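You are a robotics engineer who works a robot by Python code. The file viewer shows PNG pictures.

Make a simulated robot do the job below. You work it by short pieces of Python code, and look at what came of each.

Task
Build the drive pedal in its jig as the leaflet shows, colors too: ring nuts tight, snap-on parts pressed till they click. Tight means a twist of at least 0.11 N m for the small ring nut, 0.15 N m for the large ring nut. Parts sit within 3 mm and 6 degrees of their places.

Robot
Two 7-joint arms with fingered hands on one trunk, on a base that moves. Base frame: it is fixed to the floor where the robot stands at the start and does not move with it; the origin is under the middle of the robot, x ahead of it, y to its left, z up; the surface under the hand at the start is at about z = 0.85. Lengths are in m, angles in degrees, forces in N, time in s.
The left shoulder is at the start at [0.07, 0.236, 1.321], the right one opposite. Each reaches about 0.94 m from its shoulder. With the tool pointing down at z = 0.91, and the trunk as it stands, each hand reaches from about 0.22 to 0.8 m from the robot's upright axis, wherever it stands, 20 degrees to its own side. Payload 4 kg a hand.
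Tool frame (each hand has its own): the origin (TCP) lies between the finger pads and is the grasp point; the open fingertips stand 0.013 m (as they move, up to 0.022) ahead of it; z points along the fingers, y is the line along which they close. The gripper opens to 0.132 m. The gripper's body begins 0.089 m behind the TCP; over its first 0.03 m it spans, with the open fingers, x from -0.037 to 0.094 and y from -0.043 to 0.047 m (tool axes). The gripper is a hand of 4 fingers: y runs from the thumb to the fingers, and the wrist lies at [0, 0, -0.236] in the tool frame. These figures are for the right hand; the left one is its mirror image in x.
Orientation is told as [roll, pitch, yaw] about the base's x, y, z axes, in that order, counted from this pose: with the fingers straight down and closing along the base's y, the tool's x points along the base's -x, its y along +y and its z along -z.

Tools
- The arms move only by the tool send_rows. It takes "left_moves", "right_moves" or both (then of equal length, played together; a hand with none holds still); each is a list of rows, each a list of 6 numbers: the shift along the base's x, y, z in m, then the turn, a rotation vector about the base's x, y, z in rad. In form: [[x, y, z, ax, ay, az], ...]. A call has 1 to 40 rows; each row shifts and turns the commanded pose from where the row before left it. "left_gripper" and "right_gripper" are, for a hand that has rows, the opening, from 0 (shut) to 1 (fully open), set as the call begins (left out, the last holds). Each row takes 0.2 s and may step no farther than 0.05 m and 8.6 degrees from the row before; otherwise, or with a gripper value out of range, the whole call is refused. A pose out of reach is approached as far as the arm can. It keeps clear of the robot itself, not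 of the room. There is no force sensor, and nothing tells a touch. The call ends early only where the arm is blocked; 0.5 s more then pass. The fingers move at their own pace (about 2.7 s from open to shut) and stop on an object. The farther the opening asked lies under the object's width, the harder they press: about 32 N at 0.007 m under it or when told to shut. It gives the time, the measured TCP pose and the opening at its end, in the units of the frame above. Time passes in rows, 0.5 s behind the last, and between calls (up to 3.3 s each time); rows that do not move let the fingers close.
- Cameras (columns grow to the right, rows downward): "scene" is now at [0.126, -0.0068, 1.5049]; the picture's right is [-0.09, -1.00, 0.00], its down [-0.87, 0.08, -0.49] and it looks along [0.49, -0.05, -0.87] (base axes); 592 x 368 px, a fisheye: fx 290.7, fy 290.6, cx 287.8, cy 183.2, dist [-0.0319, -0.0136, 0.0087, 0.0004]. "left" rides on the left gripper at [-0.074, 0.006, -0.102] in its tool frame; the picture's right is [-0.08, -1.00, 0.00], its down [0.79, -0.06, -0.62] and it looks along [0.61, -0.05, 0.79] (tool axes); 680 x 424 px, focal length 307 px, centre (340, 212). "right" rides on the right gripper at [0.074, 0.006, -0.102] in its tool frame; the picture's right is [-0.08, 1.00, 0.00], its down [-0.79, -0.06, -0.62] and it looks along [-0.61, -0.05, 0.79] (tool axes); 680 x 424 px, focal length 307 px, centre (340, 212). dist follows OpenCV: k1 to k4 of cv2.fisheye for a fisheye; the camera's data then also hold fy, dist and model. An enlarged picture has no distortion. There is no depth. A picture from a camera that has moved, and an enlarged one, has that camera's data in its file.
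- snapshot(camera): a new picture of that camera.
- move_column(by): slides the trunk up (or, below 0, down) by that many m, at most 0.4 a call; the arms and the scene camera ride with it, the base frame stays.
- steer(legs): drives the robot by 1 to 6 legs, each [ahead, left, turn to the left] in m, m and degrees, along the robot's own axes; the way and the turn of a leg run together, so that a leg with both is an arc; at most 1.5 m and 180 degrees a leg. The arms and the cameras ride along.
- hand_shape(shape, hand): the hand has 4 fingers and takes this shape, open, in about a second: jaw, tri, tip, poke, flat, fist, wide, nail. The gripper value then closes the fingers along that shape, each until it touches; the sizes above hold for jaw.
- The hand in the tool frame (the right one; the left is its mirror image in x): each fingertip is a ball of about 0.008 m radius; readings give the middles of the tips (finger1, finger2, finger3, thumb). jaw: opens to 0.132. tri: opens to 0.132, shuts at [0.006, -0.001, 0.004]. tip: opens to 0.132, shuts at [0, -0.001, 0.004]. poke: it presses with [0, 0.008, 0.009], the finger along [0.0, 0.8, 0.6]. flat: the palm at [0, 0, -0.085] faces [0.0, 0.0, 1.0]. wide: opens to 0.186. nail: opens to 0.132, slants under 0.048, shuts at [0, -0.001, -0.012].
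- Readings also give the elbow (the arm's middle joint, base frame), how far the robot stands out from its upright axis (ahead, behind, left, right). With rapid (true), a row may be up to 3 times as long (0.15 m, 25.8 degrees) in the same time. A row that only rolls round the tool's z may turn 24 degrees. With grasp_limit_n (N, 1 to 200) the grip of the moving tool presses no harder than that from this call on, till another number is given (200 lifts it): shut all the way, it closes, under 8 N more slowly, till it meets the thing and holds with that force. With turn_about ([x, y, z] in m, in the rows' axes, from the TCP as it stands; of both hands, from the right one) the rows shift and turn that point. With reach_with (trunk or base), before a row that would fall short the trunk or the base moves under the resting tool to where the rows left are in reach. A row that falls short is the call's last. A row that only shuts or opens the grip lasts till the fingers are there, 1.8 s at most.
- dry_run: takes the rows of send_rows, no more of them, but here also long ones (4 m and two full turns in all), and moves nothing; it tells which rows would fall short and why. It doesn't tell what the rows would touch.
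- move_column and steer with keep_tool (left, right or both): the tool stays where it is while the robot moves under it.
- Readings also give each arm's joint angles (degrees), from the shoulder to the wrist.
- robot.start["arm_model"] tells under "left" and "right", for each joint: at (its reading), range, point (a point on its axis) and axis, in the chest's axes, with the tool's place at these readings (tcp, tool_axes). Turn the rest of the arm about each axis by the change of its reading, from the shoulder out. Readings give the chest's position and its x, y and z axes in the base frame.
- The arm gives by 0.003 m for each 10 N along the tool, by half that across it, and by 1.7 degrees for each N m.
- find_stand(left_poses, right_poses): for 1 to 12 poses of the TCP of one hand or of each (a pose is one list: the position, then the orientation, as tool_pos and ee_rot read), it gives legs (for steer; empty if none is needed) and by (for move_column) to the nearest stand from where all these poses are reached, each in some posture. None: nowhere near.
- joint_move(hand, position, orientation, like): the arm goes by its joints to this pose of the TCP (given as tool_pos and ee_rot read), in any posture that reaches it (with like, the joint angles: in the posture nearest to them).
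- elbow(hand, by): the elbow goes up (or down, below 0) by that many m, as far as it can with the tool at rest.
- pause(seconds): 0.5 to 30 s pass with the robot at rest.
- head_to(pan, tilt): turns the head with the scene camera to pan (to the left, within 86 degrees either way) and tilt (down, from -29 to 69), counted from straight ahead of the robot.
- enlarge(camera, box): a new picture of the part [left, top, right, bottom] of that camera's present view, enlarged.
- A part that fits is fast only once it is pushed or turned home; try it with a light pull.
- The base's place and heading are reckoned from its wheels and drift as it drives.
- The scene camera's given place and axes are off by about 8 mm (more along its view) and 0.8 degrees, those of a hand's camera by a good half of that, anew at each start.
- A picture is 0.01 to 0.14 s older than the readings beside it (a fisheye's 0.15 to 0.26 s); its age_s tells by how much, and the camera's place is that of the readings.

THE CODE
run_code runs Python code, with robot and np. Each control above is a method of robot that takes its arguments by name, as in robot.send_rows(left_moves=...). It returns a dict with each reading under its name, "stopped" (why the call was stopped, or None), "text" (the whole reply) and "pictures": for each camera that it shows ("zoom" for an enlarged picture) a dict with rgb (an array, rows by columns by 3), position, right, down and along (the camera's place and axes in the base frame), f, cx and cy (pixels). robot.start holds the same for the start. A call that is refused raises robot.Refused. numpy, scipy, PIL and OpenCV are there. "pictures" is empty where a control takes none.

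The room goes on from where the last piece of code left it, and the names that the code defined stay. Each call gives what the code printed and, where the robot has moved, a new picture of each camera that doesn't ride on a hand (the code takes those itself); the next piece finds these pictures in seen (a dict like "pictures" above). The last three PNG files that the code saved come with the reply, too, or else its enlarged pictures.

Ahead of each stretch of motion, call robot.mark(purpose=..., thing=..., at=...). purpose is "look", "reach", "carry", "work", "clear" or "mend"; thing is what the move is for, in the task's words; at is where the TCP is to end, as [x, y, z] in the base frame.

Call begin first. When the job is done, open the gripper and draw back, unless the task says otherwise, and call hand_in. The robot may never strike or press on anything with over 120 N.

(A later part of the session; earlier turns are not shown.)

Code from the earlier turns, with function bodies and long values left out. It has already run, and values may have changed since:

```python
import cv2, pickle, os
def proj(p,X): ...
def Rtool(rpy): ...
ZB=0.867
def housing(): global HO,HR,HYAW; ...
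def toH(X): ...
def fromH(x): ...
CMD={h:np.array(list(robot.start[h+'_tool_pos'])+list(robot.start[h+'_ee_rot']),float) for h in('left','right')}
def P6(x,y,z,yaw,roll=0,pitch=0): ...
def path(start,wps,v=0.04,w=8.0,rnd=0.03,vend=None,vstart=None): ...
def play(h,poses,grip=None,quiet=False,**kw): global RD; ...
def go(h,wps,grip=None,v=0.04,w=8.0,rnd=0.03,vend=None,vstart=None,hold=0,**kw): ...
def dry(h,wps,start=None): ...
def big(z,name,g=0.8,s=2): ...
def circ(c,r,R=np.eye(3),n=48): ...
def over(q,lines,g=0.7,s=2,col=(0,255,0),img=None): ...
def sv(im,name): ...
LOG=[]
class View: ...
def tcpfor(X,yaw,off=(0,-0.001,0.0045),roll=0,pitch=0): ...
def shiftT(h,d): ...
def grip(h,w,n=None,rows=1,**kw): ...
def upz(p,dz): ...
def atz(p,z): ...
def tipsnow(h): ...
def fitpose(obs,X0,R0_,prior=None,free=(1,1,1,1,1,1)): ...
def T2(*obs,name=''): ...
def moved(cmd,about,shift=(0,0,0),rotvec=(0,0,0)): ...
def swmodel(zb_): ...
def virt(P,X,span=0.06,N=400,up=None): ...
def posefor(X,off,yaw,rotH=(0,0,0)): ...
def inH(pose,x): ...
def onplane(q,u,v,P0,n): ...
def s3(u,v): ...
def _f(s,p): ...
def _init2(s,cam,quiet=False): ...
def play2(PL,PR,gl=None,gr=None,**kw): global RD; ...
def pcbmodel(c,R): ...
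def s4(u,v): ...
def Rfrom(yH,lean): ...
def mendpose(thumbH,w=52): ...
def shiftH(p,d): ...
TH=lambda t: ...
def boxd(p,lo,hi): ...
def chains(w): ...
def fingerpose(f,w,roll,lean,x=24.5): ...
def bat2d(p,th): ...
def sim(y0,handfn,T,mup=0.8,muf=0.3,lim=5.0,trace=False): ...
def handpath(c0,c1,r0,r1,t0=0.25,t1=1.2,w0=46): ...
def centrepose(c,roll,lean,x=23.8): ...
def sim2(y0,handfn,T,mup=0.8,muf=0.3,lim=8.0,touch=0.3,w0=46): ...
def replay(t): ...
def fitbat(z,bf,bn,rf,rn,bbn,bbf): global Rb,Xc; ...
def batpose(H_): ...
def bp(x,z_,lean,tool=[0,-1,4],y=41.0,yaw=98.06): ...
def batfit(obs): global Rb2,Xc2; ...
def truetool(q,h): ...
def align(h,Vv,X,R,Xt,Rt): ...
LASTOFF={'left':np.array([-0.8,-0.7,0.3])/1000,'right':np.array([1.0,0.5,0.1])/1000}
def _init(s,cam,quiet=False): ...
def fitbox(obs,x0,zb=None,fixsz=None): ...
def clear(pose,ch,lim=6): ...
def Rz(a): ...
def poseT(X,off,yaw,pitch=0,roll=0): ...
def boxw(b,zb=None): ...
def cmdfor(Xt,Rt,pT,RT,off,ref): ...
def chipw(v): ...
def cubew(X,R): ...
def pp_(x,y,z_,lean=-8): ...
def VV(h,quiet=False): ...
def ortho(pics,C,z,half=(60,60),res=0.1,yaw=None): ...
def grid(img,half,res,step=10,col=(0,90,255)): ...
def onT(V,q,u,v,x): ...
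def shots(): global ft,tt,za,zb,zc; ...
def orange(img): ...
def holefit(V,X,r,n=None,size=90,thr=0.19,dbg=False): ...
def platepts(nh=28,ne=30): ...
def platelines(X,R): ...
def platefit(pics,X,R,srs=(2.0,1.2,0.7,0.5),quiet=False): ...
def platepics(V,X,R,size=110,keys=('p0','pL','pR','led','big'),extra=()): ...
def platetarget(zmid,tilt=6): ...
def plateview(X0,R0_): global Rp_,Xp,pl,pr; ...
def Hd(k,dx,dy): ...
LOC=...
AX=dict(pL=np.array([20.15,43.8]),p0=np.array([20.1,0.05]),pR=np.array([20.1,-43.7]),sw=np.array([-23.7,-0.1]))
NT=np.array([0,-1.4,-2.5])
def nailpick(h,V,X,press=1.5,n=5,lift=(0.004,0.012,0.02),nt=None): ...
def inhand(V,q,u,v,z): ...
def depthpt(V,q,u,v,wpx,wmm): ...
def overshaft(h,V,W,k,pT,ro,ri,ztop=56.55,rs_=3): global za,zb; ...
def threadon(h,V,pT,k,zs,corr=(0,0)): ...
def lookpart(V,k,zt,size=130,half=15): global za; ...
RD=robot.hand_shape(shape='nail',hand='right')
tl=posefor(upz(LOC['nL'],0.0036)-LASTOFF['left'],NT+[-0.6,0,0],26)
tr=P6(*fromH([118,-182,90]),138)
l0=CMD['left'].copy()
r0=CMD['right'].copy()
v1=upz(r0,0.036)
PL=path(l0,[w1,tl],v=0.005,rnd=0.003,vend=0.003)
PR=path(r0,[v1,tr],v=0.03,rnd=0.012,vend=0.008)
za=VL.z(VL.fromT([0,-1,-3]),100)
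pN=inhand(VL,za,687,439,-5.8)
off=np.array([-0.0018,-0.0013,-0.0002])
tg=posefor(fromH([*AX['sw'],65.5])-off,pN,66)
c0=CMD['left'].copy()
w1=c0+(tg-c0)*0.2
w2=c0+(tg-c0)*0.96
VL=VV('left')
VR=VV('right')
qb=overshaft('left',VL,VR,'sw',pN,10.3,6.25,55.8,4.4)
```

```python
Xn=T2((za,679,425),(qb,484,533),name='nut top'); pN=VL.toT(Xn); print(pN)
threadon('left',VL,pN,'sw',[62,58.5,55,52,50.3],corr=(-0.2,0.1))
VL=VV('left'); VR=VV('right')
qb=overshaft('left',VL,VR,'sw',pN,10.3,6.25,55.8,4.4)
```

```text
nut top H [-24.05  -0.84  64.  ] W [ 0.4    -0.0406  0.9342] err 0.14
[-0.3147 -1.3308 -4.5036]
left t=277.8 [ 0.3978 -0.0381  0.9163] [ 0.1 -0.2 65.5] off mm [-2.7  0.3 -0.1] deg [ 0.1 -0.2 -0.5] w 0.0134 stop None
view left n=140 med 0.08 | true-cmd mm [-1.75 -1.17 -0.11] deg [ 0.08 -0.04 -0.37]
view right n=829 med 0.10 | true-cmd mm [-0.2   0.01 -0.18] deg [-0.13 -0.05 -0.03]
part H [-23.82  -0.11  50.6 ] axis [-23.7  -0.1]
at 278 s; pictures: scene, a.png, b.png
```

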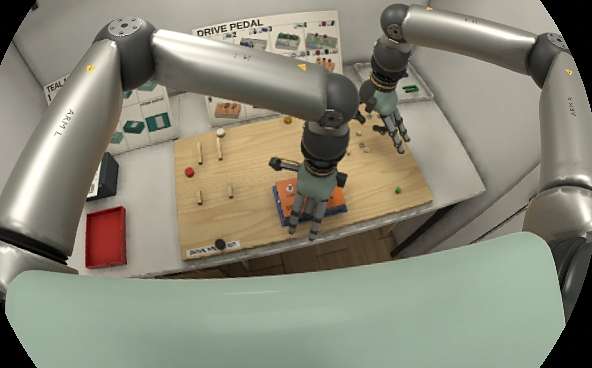

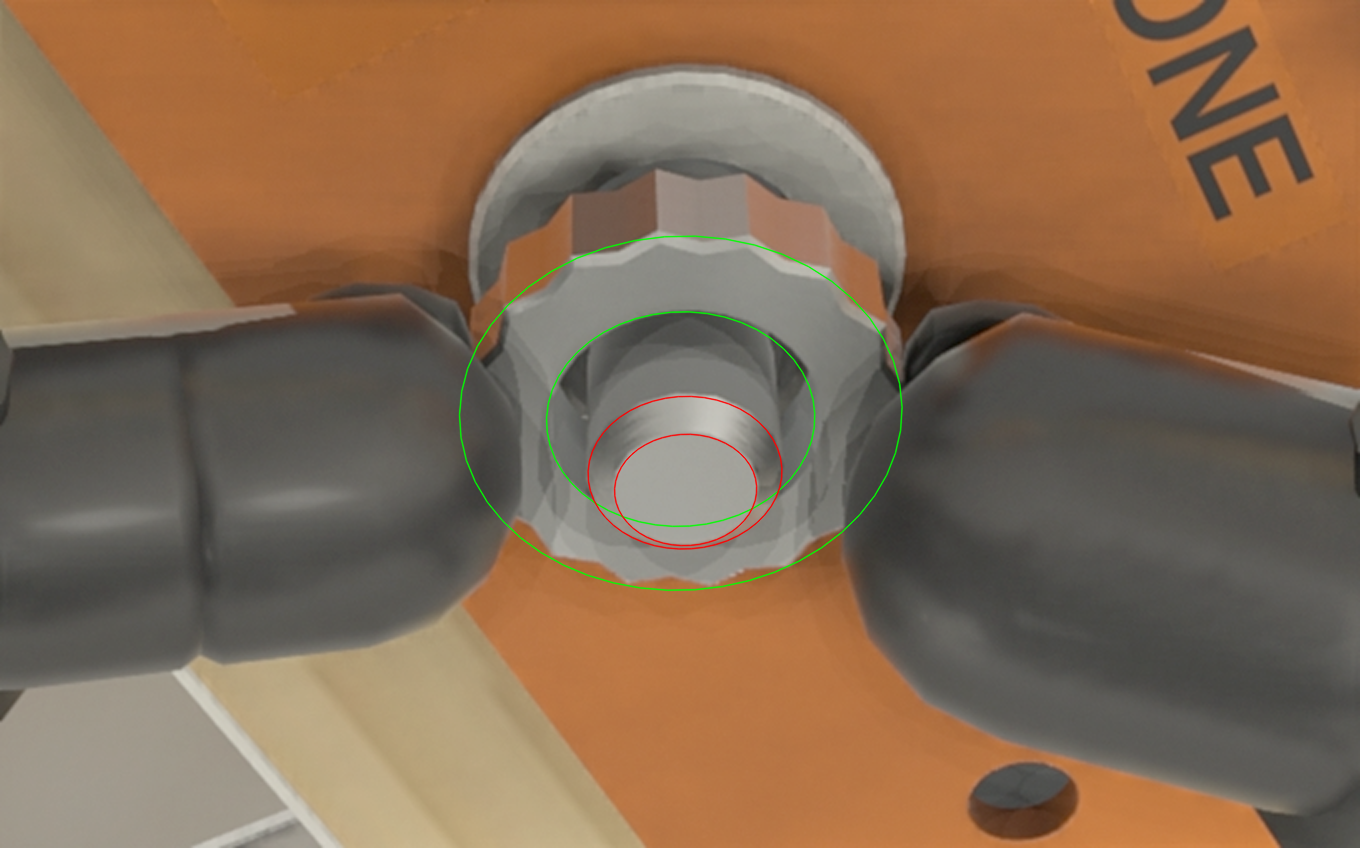

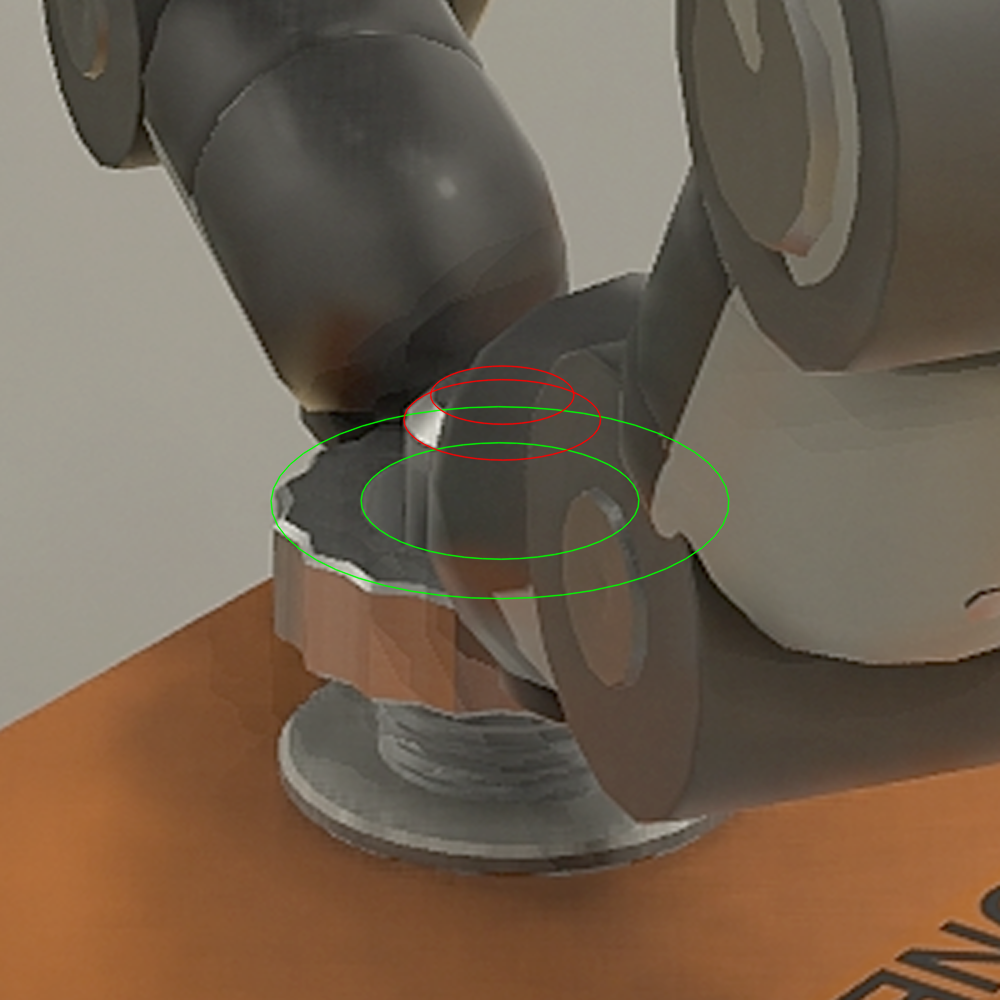

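```python
robot.mark(purpose='clear',thing='large ring nut',at=[float(x) for x in upz(CMD['left'],0.03)[:3]])
c0=CMD['left'].copy()
play('left',[upz(c0,-0.001),upz(c0,0.0),upz(c0,0.012),upz(c0,0.026)],grip=0.027)
VL=VV('left'); VR=VV('right')
NUT=dict(sw=(10.3,6.25,5.9),pL=(7.9,3.75,5.9),p0=(7.9,3.75,5.9),pR=(7.9,3.75,5.9))
def nutview(k,z,Vs=None,name='a.png',span=0.036):
    ro,ri,hh=NUT[k]; X=fromH([*AX[k],z]); ims=[]; qs=[]
    for V in (Vs or (VL,VR)):
        q=virt([V.z(X,90)],X,span,330,up=[0,0,1]); qs.append(q)
        im=over(q,[circ(X,ro/1000),circ(X,ri/1000)],0.7); over(q,[circ(X-[0,0,hh/1000],ro/1000)],col=(0,160,255),img=im); over(q,[circ(fromH([*AX[k],38.45]),(ro+0.55)/1000)],col=(255,0,0),img=im); ims.append(im)
    sv(np.hstack(ims),name); return qs
qs=nutview('sw',48)
```

```text
left t=279.0 [ 0.3987 -0.037   0.9422] [ 0.1 -0.2 65.5] off mm [-1.8  1.4 -0.2] deg [ 0.1 -0.2 -0.5] w 0.0256 stop None
view left n=313 med 0.09 | true-cmd mm [-2.24 -0.7  -0.03] deg [ 0.03 -0.09 -0.41]
view right n=840 med 0.10 | true-cmd mm [-0.49 -0.05 -0.15] deg [-0.14 -0.05 -0.03]
at 279 s; pictures: scene, a.png
```

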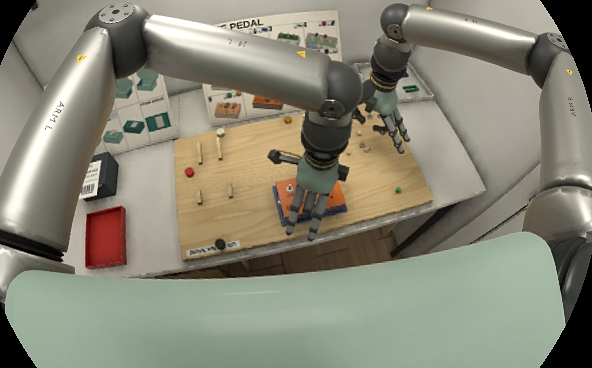

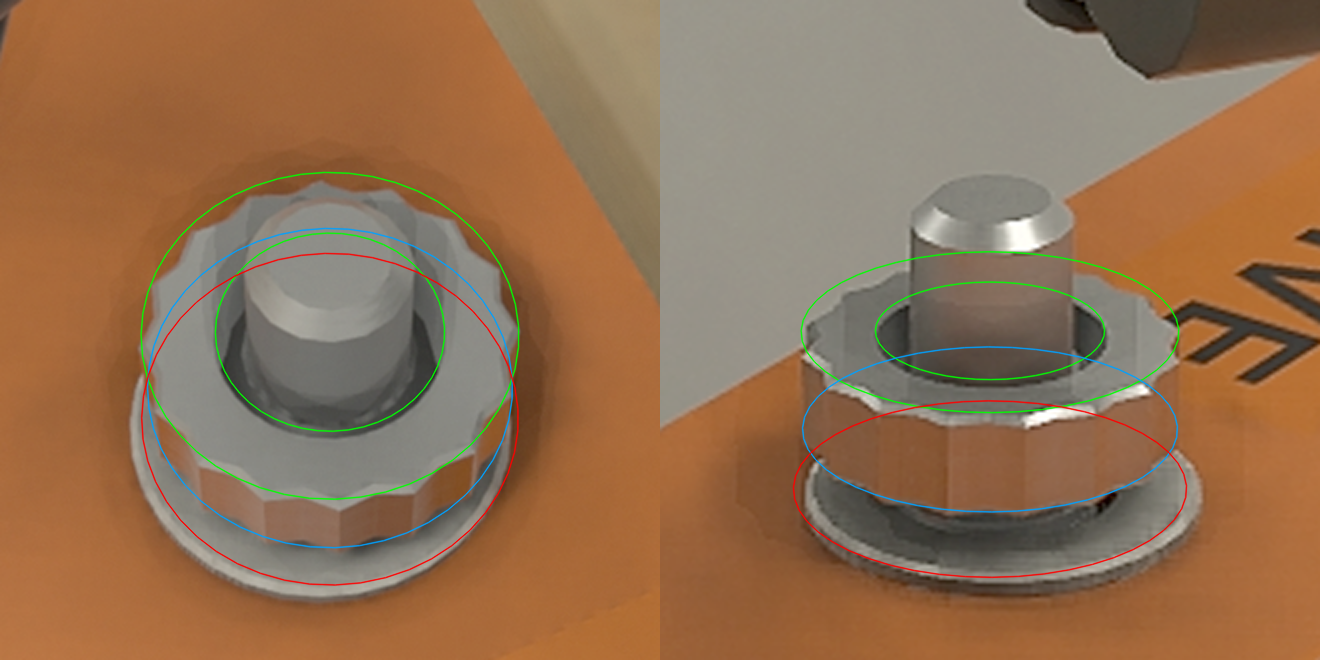

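```python
def offmodel(h):
    D=[(c,p-c) for cam,c,p,e,n_,rp in LOG if cam==h and n_>100 and np.hypot(*toH(c[:3])[:2])<80 and toH(c[:3])[2]<110 and abs(c[3:5]).max()<8 and abs((p-c)[:3]).max()<0.004]
    A=[];B=[]
    for c,o in D[-40:]:
        R=Rtool([0,0,c[5]]); A+=[np.r_[1,0,R[0,:2]],np.r_[0,1,R[1,:2]]]; B+=[o[0]*1000,o[1]*1000]
    A=np.array(A);B=np.array(B); x=np.linalg.lstsq(np.vstack([A,0.3*np.eye(4)[2:]]),np.r_[B,0,0],rcond=None)[0]
    print(h,len(D),'c',x[:2],'d',x[2:],'rms',np.std(A@x-B),'yaws',sorted(set(int(round(c[5]/10)*10) for c,o in D[-40:]))); return x
OM={h:offmodel(h) for h in('left','right')}
def axpose(h,k,yaw,z,pin=(-0.3,-1.0),corr=(0,0)):
    """commanded pose with the pinch centre on the axis k and the TCP at height z (mm)"""
    x=OM[h]; R=Rtool([0,0,yaw]); p=fromH([*(AX[k]+corr),z])-np.r_[x[:2],0]/1000-R@np.r_[x[2:]+pin,0]/1000
    return P6(*p,yaw)
for y0,y1 in((255,-60),(262,-88)):
    dry('left',[axpose('left','sw',y,z) for y,z in((66,82),(160,82),(y0,70),(y0,53),(150,53),(50,53),(y1,53))])
print(RD['left_joint angles'],RD["left joints allow a turn about the tool's z of"] if "left joints allow a turn about the tool's z of" in RD else [k for k in RD if 'allow' in k])
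```

```text
left 17 c [-1.3302 -0.5056] d [0.8074 0.1598] rms 0.5255746192276681 yaws [-80, -40, 60, 70, 100]
right 7 c [ 1.0639 -0.4895] d [-0.3751 -0.1557] rms 0.5786160313892627 yaws [100, 140, 190]
every row is in reach
left fingertips at the last pose, as now bent (base frame): [[0.496, -0.01, 0.931], [0.418, -0.028, 0.934], [0.475, 0.031, 0.932], [0.38, -0.05, 0.935]]
left hand would fall short: row 3, 4 (row 3: joint 5, 7 at its end (1 is at the shoulder); short by 0.001 m and 8.0 degrees; another posture of the arm reaches the last pose; with reach_with the robot looks for a place from which the rows are in reach)
left fingertips at the last pose, as now bent (base frame): [[0.498, -0.059, 0.931], [0.421, -0.038, 0.934], [0.499, -0.013, 0.932], [0.377, -0.04, 0.935]]
[97.0, -5.3, -109.0, 100.0, -69.7, 3.3, -9.6] [170.0, -180.0]
at 279 s; pictures: scene
```

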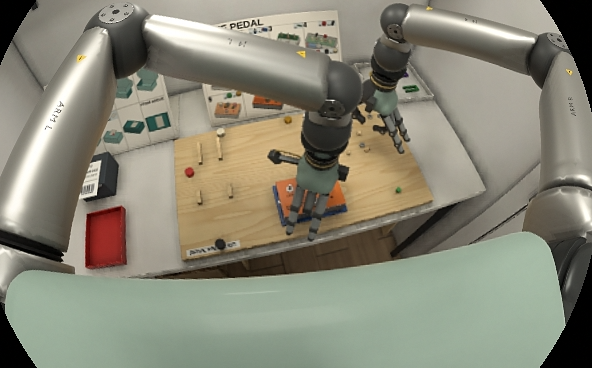

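```python
def rollrows(h,k,y0,y1,z0,z1,step=22,**kw):
    n=max(1,int(np.ceil(abs(y1-y0)/step+0.8))); wts=np.ones(n); wts[0]=wts[-1]=0.6 if n>2 else 1; t=np.cumsum(wts)/wts.sum()
    return [axpose(h,k,y0+(y1-y0)*s_,z0+(z1-z0)*s_,**kw) for s_ in t]
robot.mark(purpose='reach',thing='large ring nut',at=[float(x) for x in fromH([*AX['sw'],53])])
play('left',[upz(CMD['left'],0.009)],quiet=True)
RD=robot.hand_shape(shape='tip',hand='left')
ps=rollrows('left','sw',66,243,81,76)+[axpose('left','sw',243,z) for z in(70,62,56,53.3)]
play('left',ps,grip=0.027,rapid=True); print(RD['left_fingertips'],RD['left_joint angles'])
VL=VV('left'); VR=VV('right'); print('nut in tool',VL.toT(fromH([*AX['sw'],47.6])),'TCP',toH(VL.p))
za=VL.z(fromH([*AX['sw'],47]),130); big(za,'b.png',0.6); big(VR.z(fromH([-10,0,48]),72),'c.png',0.7)
```

```text
left t=283.6 [ 0.4002 -0.0405  0.9238] [  -0.3    0.1 -117.1] off mm [-1.9 -0.4  0.3] deg [-0.3  0.1 -0.1] w 0.0264 stop None
[[-0.023, 0.1015, -0.0118], [0.0002, 0.0177, 0.0054], [0.023, 0.1016, -0.0109], [-0.0005, -0.0226, 0.0024]] [92.5, -5.2, -107.8, 97.4, -71.9, 0.2, 165.1]
view left n=217 med 0.13 | true-cmd mm [-0.67  0.59  0.16] deg [-0.3   0.24 -0.16]
view right n=782 med 0.09 | true-cmd mm [-0.18  0.07 -0.12] deg [-0.14 -0.04 -0.03]
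nut in tool [-0.7929 -0.9023  5.8618] TCP [-22.4946  -0.0098  53.4603]
at 284 s; pictures: scene, b.png, c.png
```

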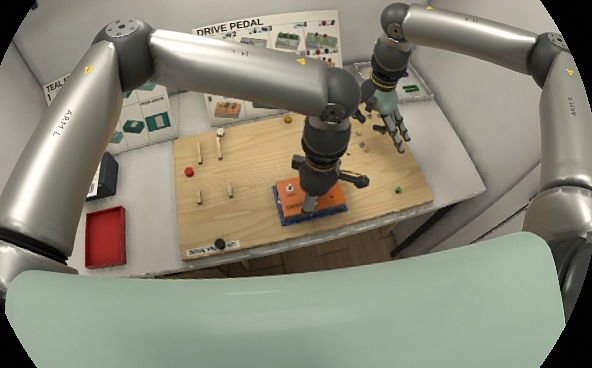

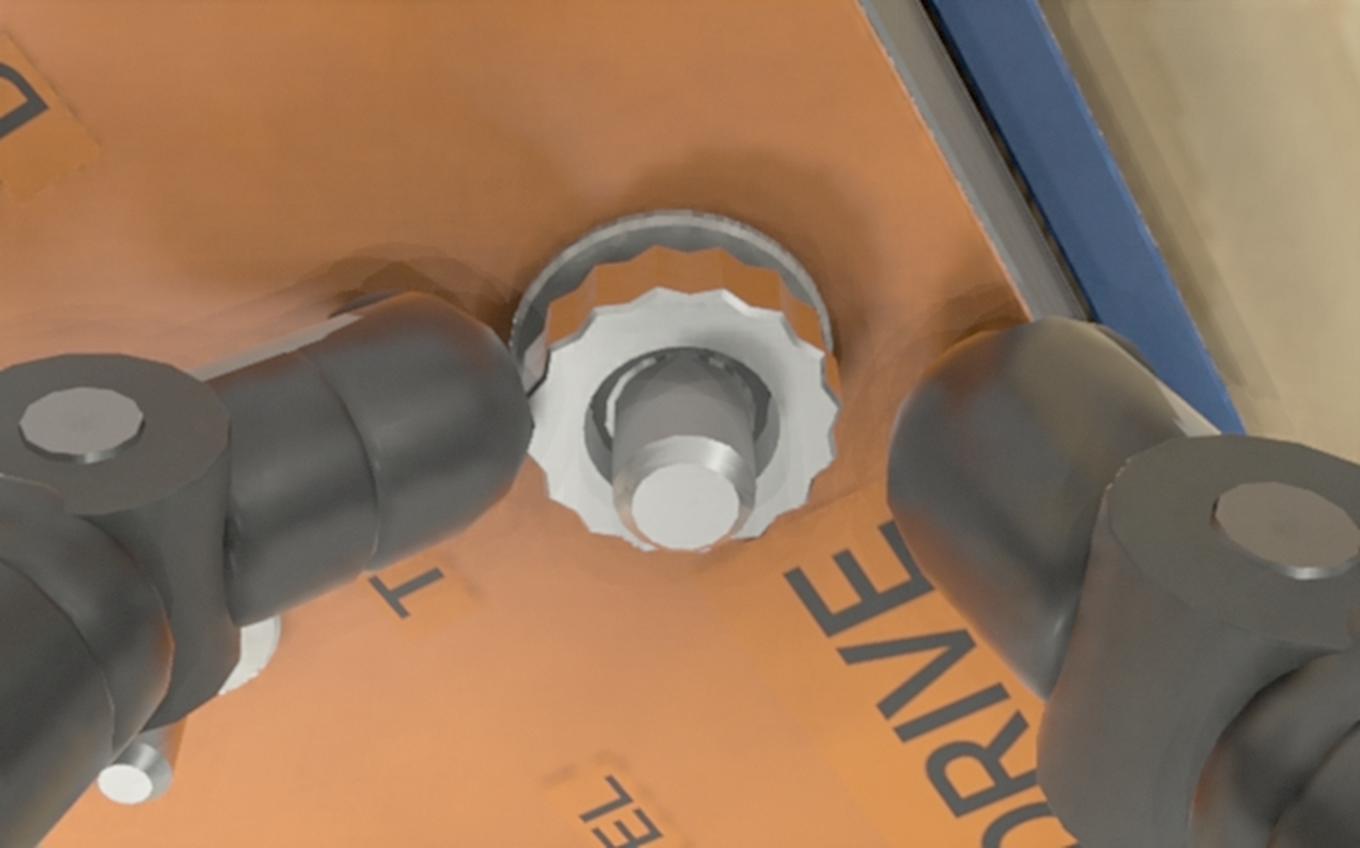

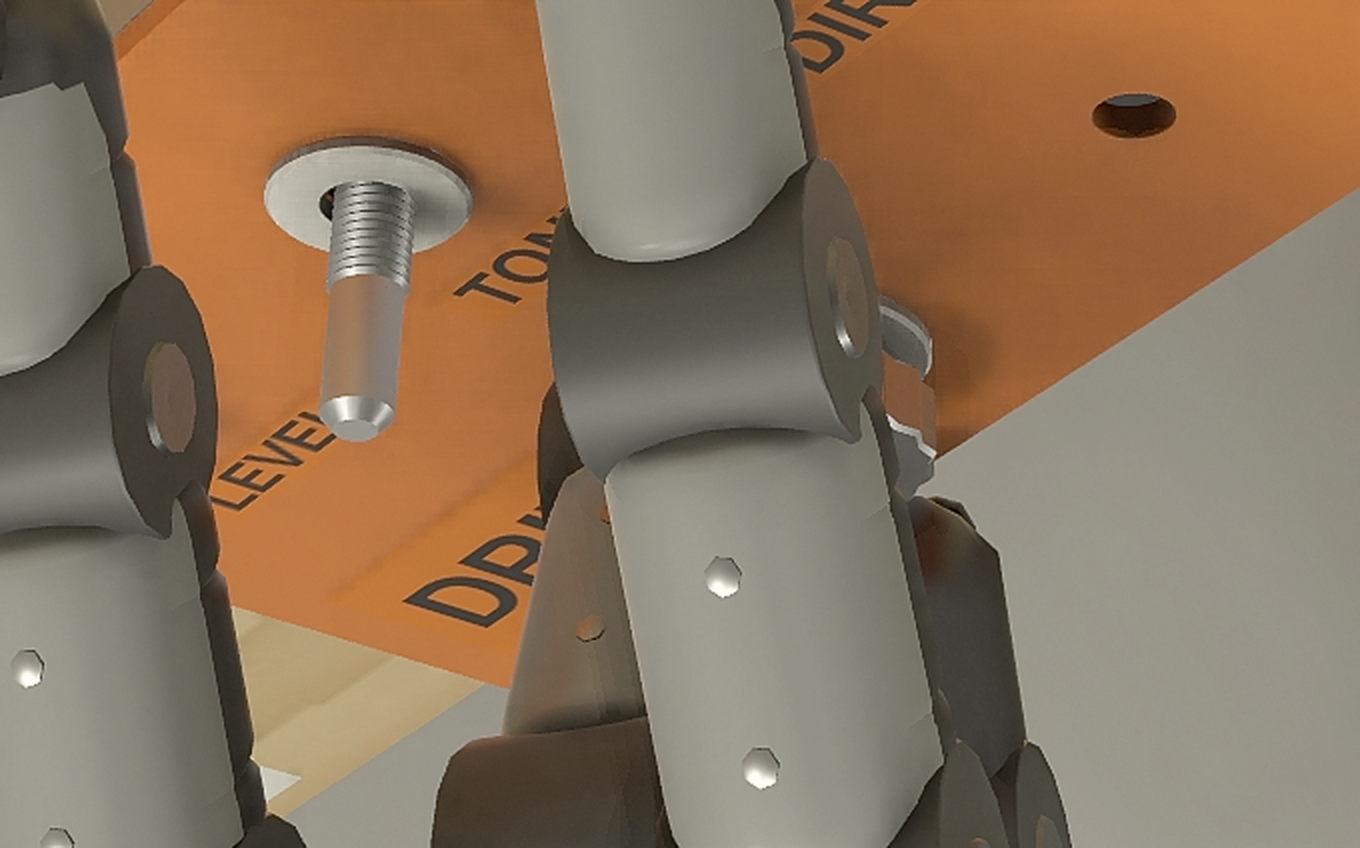

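```python
robot.mark(purpose='work',thing='large ring nut',at=[float(x) for x in fromH([*AX['sw'],53])])
play('left',[axpose('left','sw',243,52.7)],grip=0,grasp_limit_n=12); print(RD['left_fingertips'])
VL=VV('left'); z0_=VL.z(fromH([*AX['sw'],47]),130)
play('left',rollrows('left','sw',243,-60,52.7,52.5,step=20),rapid=True); print(RD['left_fingertips'])
VL=VV('left'); VR=VV('right'); print('nut in tool',VL.toT(fromH([*AX['sw'],47.6])),'TCP',toH(VL.p))
za=VL.z(fromH([*AX['sw'],47]),130); sv(np.hstack([over(z0_,[],0.6)[:,340:1020],over(za,[],0.6)[:,340:1020]]),'b.png')
qs=nutview('sw',47.6)
```

```text
left t=285.1 [ 0.4004 -0.0404  0.9233] [  -0.3    0.1 -117.1] off mm [-1.7 -0.3  0.4] deg [-0.3  0.1 -0.1] w 0.018 stop None
[[-0.0228, 0.0913, -0.0026], [0.0002, 0.0156, 0.0036], [0.0234, 0.0913, -0.0036], [0.0003, -0.0177, 0.0027]]
view left n=218 med 0.12 | true-cmd mm [-0.65  0.69  0.2 ] deg [-0.33  0.23 -0.18]
left t=288.7 [ 0.4001 -0.0378  0.9238] [  0.2   0.1 -60.1] off mm [-2.5  1.5  1.1] deg [ 0.2  0.1 -0.1] w 0.0179 stop None
[[-0.0228, 0.0913, -0.0026], [0.0002, 0.0156, 0.0036], [0.0234, 0.0913, -0.0036], [0.0003, -0.0177, 0.0027]]
view left n=99 med 0.08 | true-cmd mm [-2.46  0.5   1.39] deg [0.37 0.14 0.27]
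view right n=727 med 0.08 | true-cmd mm [-0.38  0.03  0.26] deg [-0.14 -0.04 -0.02]
nut in tool [-0.947  -0.4083  6.2836] TCP [-23.7119   0.9009  53.8885]
at 289 s; pictures: scene, b.png, a.png
```

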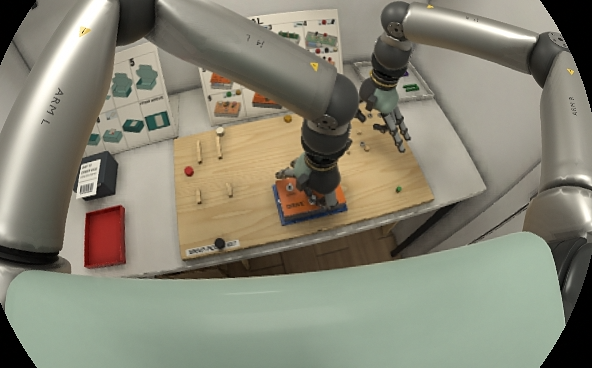

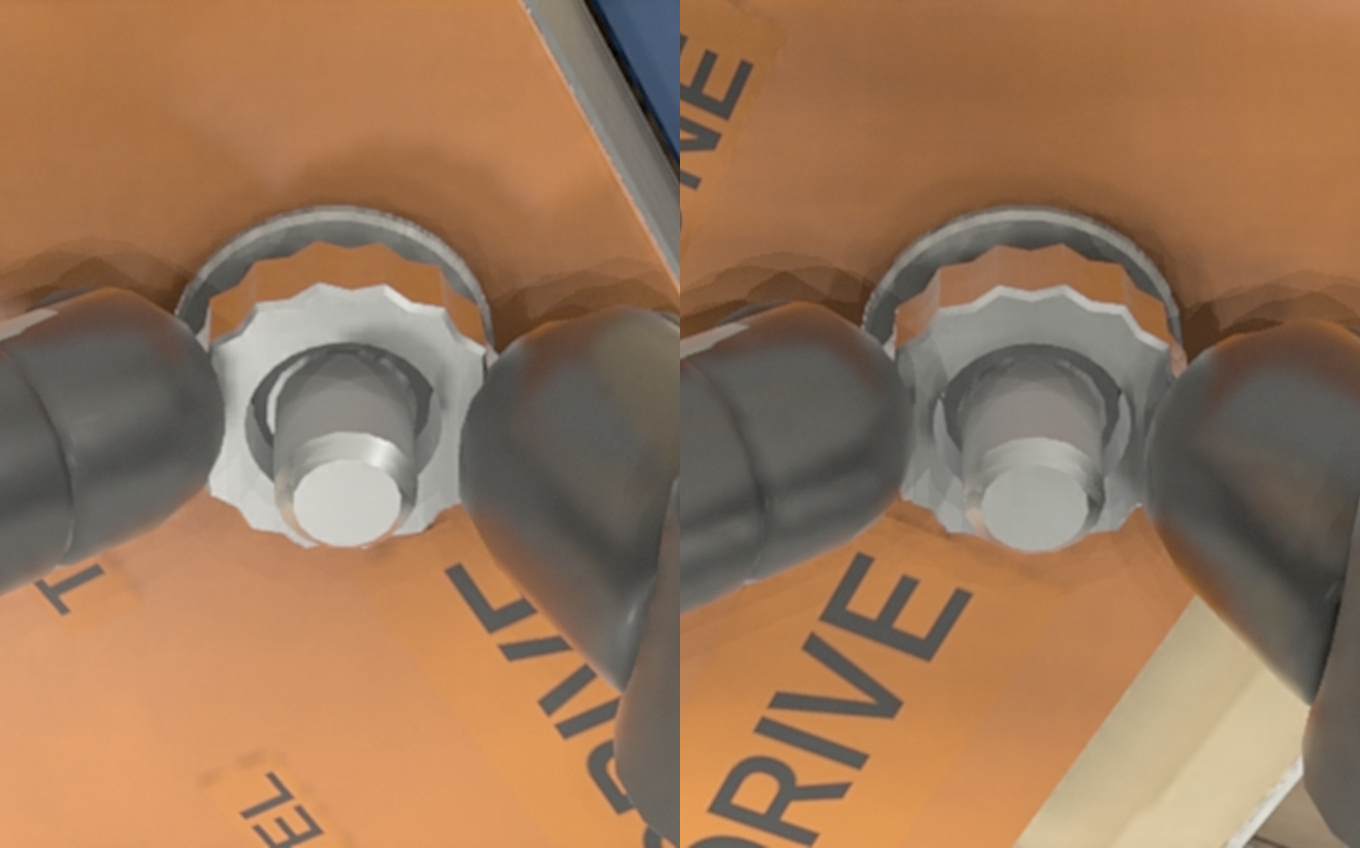

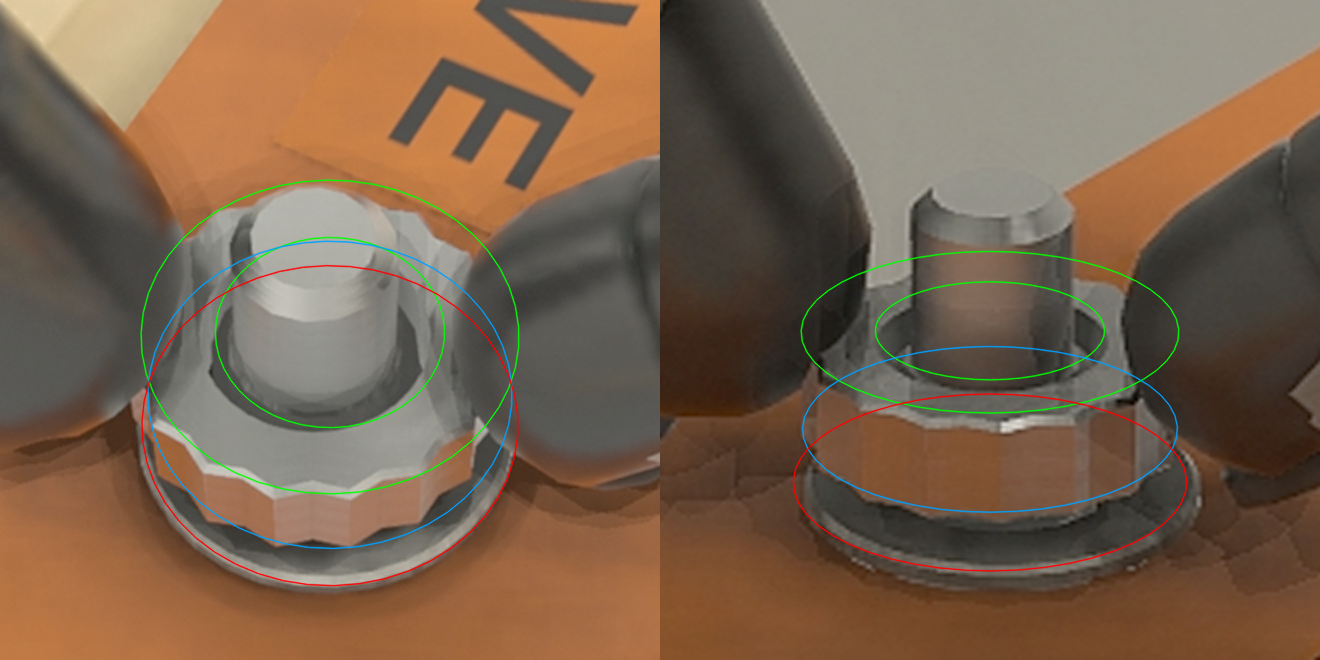

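```python
def stroke(h,k,ya,yb,zg=51.8,pre=1.3,n=12,wopen=0.025,lift=4,step=22,back=True,**kw):
    """wind back open from the present yaw to ya, grip, turn to yb"""
    if back:
        y0=CMD[h][5]; zz=zg+lift
        ps=[axpose(h,k,y0,zg+1.5,**kw)]+rollrows(h,k,y0,ya,zz,zz,step=24,**kw); ps[-1]=axpose(h,k,ya,zg+1.5,**kw); ps.append(axpose(h,k,ya,zg,**kw))
        play(h,ps,grip=wopen,rapid=True,quiet=True)
        if RD['stopped']: return
    ps=[axpose(h,k,ya,zg,**kw),axpose(h,k,ya,zg-pre,**kw)]+rollrows(h,k,ya,yb,zg-pre,zg-pre-0.3,step=step,**kw)
    play(h,ps,grip=0,grasp_limit_n=n,rapid=True); print('   tips',RD[h+'_fingertips'])
def nutstrip(V,k,z,span=0.03,N=220):
    ro,ri,hh=NUT[k]; X=fromH([*AX[k],44.0]); q=virt([V.z(X,72)],X,span,N,up=[0,0,1]); im=over(q,[],0.7)
    d=q['position']-X; d[2]=0; d/=np.linalg.norm(d)
    for zz in np.arange(38,51):
        u,v=proj(q,fromH([*AX[k],zz])+d*(ro-0.3)/1000)[0]*2; cv2.line(im,(int(u-6),int(round(v))),(int(u+6),int(round(v))),(0,255,0),1)
        if zz%2==0: cv2.putText(im,'%d'%zz,(int(u+8),int(v+4)),0,0.4,(0,255,0),1)
    return im
ims=[nutstrip(VR,'sw',47)]
for i in range(3):
    stroke('left','sw',243,-60)
    if RD['stopped']: break
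    VR=VV('right',True); ims.append(nutstrip(VR,'sw',47))
VL=VV('left'); print('TCP',toH(VL.p))
sv(np.vstack([np.hstack(ims[:2]),np.hstack(ims[2:])]),'a.png'); big(VL.z(fromH([*AX['sw'],45]),130),'b.png',0.6)
```

```text
left t=297.1 [ 0.3989 -0.0395  0.9208] [  0.    0.1 -60.4] off mm [-3.7 -0.2  0.4] deg [ 0.   0.1 -0.4] w 0.0156 stop None
   tips [[-0.0233, 0.0782, 0.0039], [0.0001, 0.0135, 0.0044], [0.0224, 0.0779, 0.003], [0.0006, -0.0162, 0.0023]]
left t=305.2 [ 0.4001 -0.0393  0.9249] [  0.4   0.1 -60. ] off mm [-2.5  0.   4.5] deg [0.4 0.1 0. ] w 0.0146 stop None
   tips [[-0.0233, 0.0795, 0.0032], [-0.0012, 0.0103, 0.0028], [0.0228, 0.0789, 0.0023], [-0.0001, -0.0117, 0.0006]]
left t=313.5 [ 0.4007 -0.0417  0.9261] [  0.1  -0.1 -60.2] off mm [-1.9 -2.4  5.7] deg [ 0.1 -0.1 -0.2] w 0.0126 stop None
   tips [[-0.0231, 0.0849, 0.0011], [0.0006, 0.0107, 0.0043], [0.0231, 0.0791, 0.0032], [-0.0004, -0.0121, 0.0013]]
view left n=98 med 0.08 | true-cmd mm [-0.83 -2.16  4.3 ] deg [ 0.37 -0.1   0.01]
TCP [-22.4672  -1.9679  54.4999]
at 313 s; pictures: scene, a.png, b.png
```

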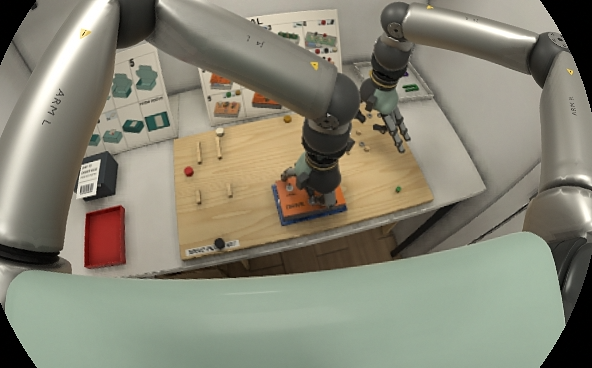

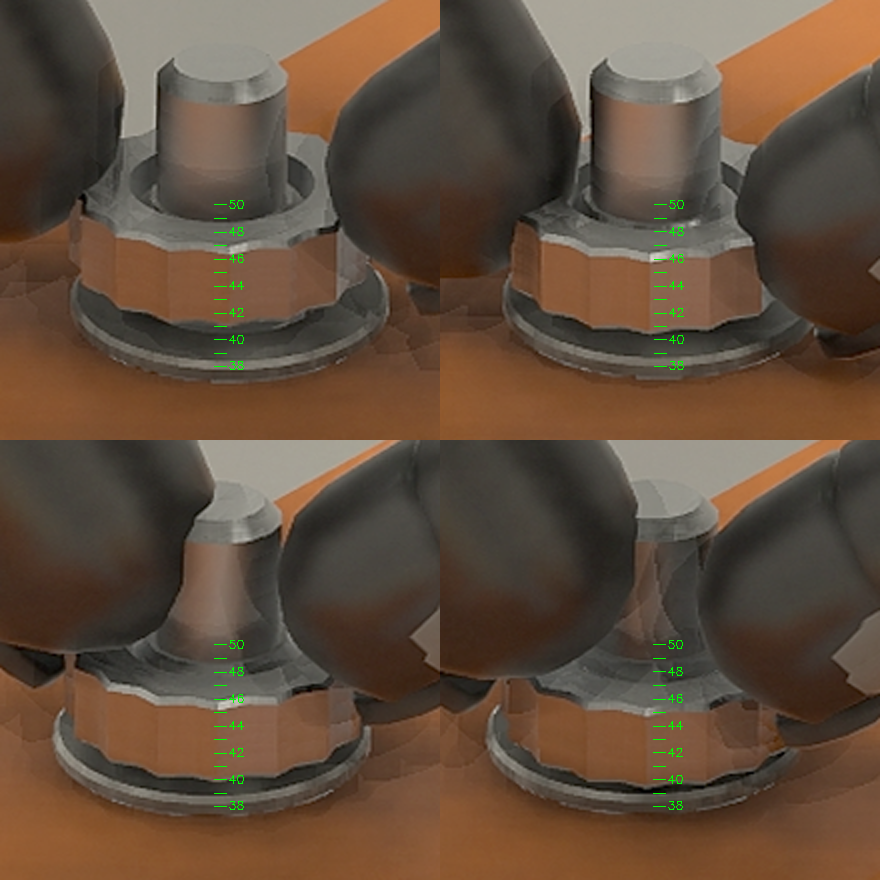

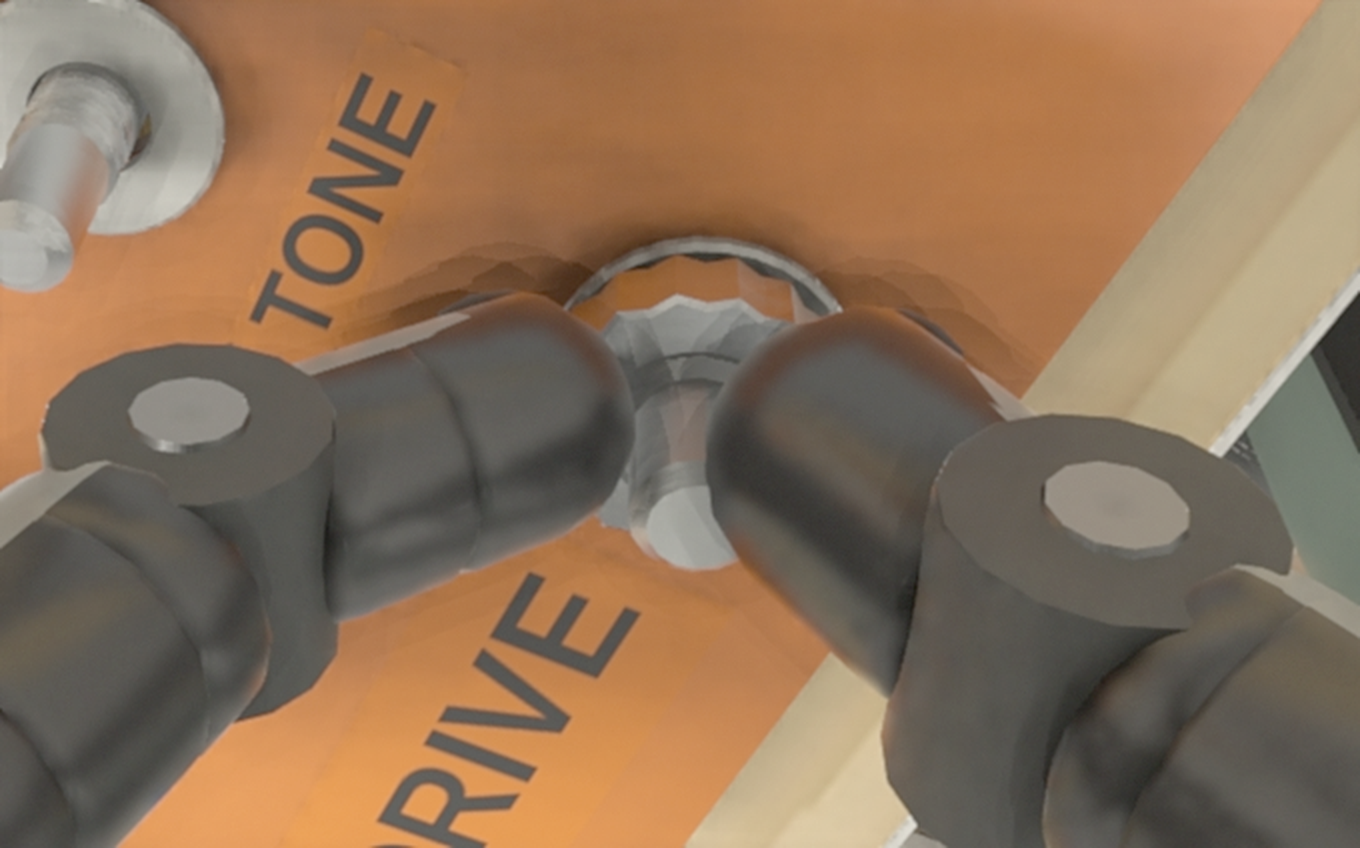

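```python
def stroke(h,k,ya,yb,zg=51.8,pre=4,n=10,wopen=0.025,lift=4,step=22,back=True,wshut=0,**kw):
    """wind back open from the present yaw to ya, hold the hand down, grip, turn to yb"""
    if back:
        y0=CMD[h][5]; zz=zg+lift
        ps=[axpose(h,k,y0,zg+1.5,**kw)]+rollrows(h,k,y0,ya,zz,zz,step=24,**kw); ps[-1]=axpose(h,k,ya,zg+1.5,**kw); ps.append(axpose(h,k,ya,zg-pre*0.6,**kw))
        play(h,ps,grip=wopen,rapid=True,quiet=True)
        if RD['stopped']: return
    ps=[axpose(h,k,ya,zg-pre,**kw)]*2+rollrows(h,k,ya,yb,zg-pre,zg-pre,step=step,**kw)
    play(h,ps,grip=wshut,grasp_limit_n=n,rapid=True); print('   tips',RD[h+'_fingertips'])
stroke('left','sw',243,-60,pre=4.5,n=10)
VR=VV('right',True); VL=VV('left'); print('TCP',toH(VL.p),'axis in tool',VL.toT(fromH([*AX['sw'],45])))
sv(np.hstack([ims[-1],nutstrip(VR,'sw',47)]),'a.png'); big(VL.z(fromH([*AX['sw'],45]),130),'b.png',0.6)
```

```text
left t=321.1 [ 0.3992 -0.0414  0.9216] [ -0.3  -0.2 -60. ] off mm [-3.4 -2.1  4.1] deg [-0.3 -0.2  0. ] w 0.0183 stop None
   tips [[-0.023, 0.095, -0.006], [0.0001, 0.0157, 0.004], [0.0226, 0.0895, -0.0035], [0.0002, -0.0166, 0.0027]]
view left n=91 med 0.06 | true-cmd mm [-1.3  -1.62  3.88] deg [-0.18 -0.09 -0.05]
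TCP [-22.8535  -1.3652  51.1778] axis in tool [ 1.4994 -0.2943  6.1764]
at 321 s; pictures: scene, a.png, b.png
```

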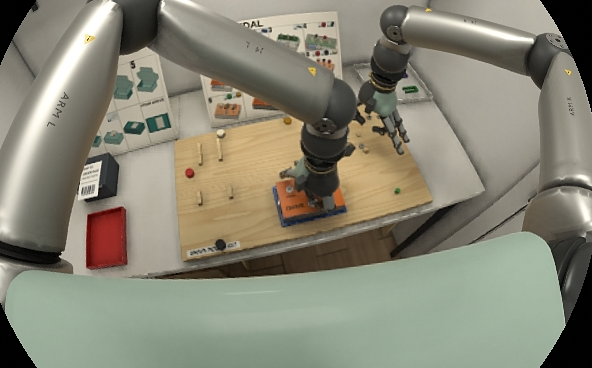

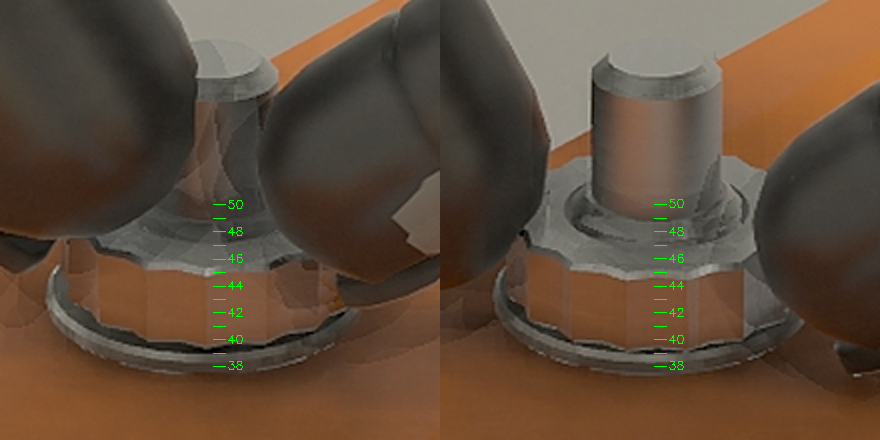

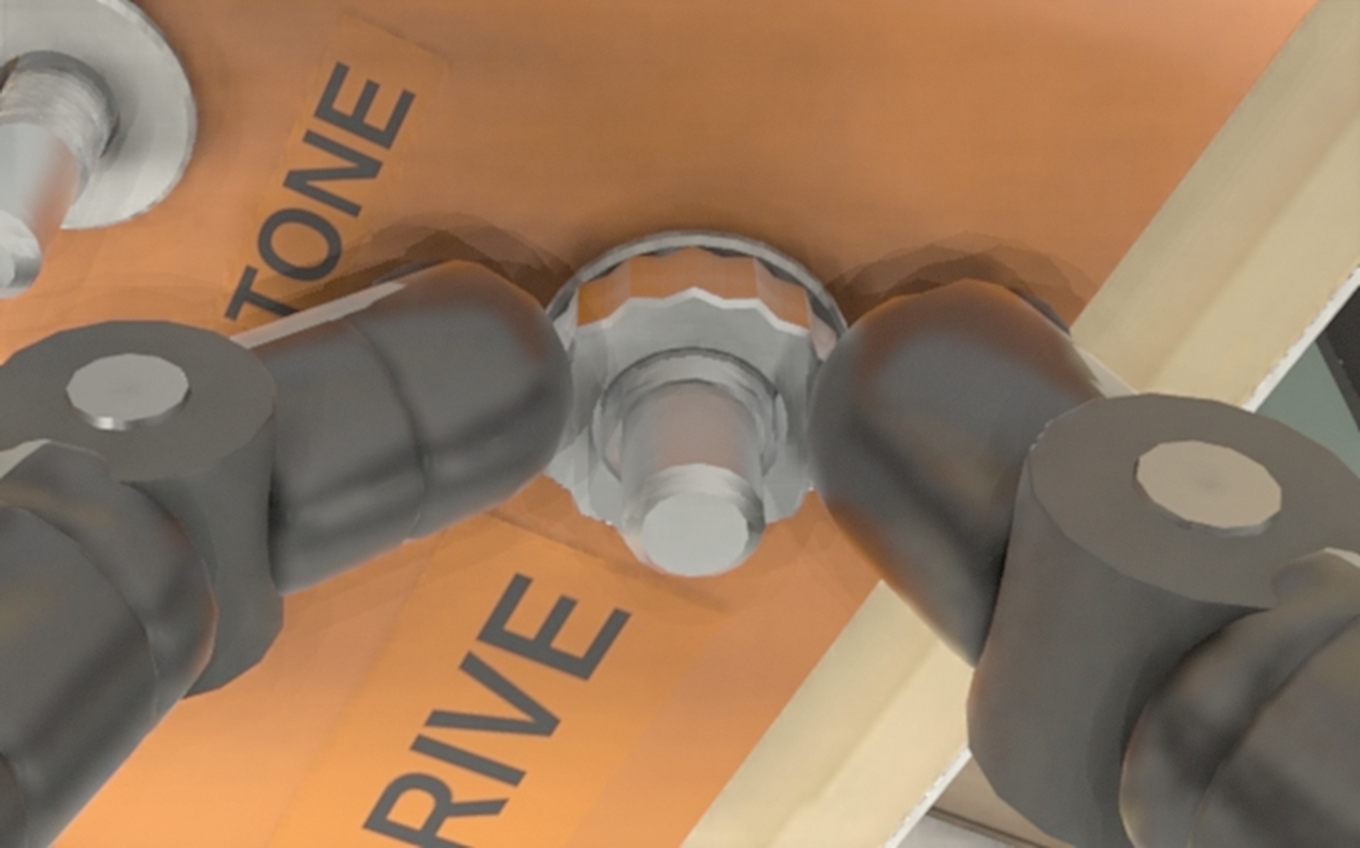

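```python
X=fromH([*AX['sw'],41.0]); zq=VR.z(X,60); q=virt([zq],X,0.026,450,up=[0,0,1]); im=over(q,[],0.6,3); 
Xw=fromH([AX['sw'][0]-0.0,AX['sw'][1],0])
im2=over(q,[circ(fromH([*AX['sw'],z]),r/1000) for z,r in((37.05,10.95),(38.5,10.7))],0.6,3); over(q,[circ(fromH([*AX['sw'],z]),0.0103) for z in(39.0,44.6)],s=3,col=(255,0,0),img=im2)
sv(np.vstack([im[450:1100],im2[450:1100]]),'a.png'); print(zq['f'],np.degrees(np.arcsin(-q['along'][2])))
```

```text
2171.4 26.233218958961395
at 321 s; pictures: a.png
```

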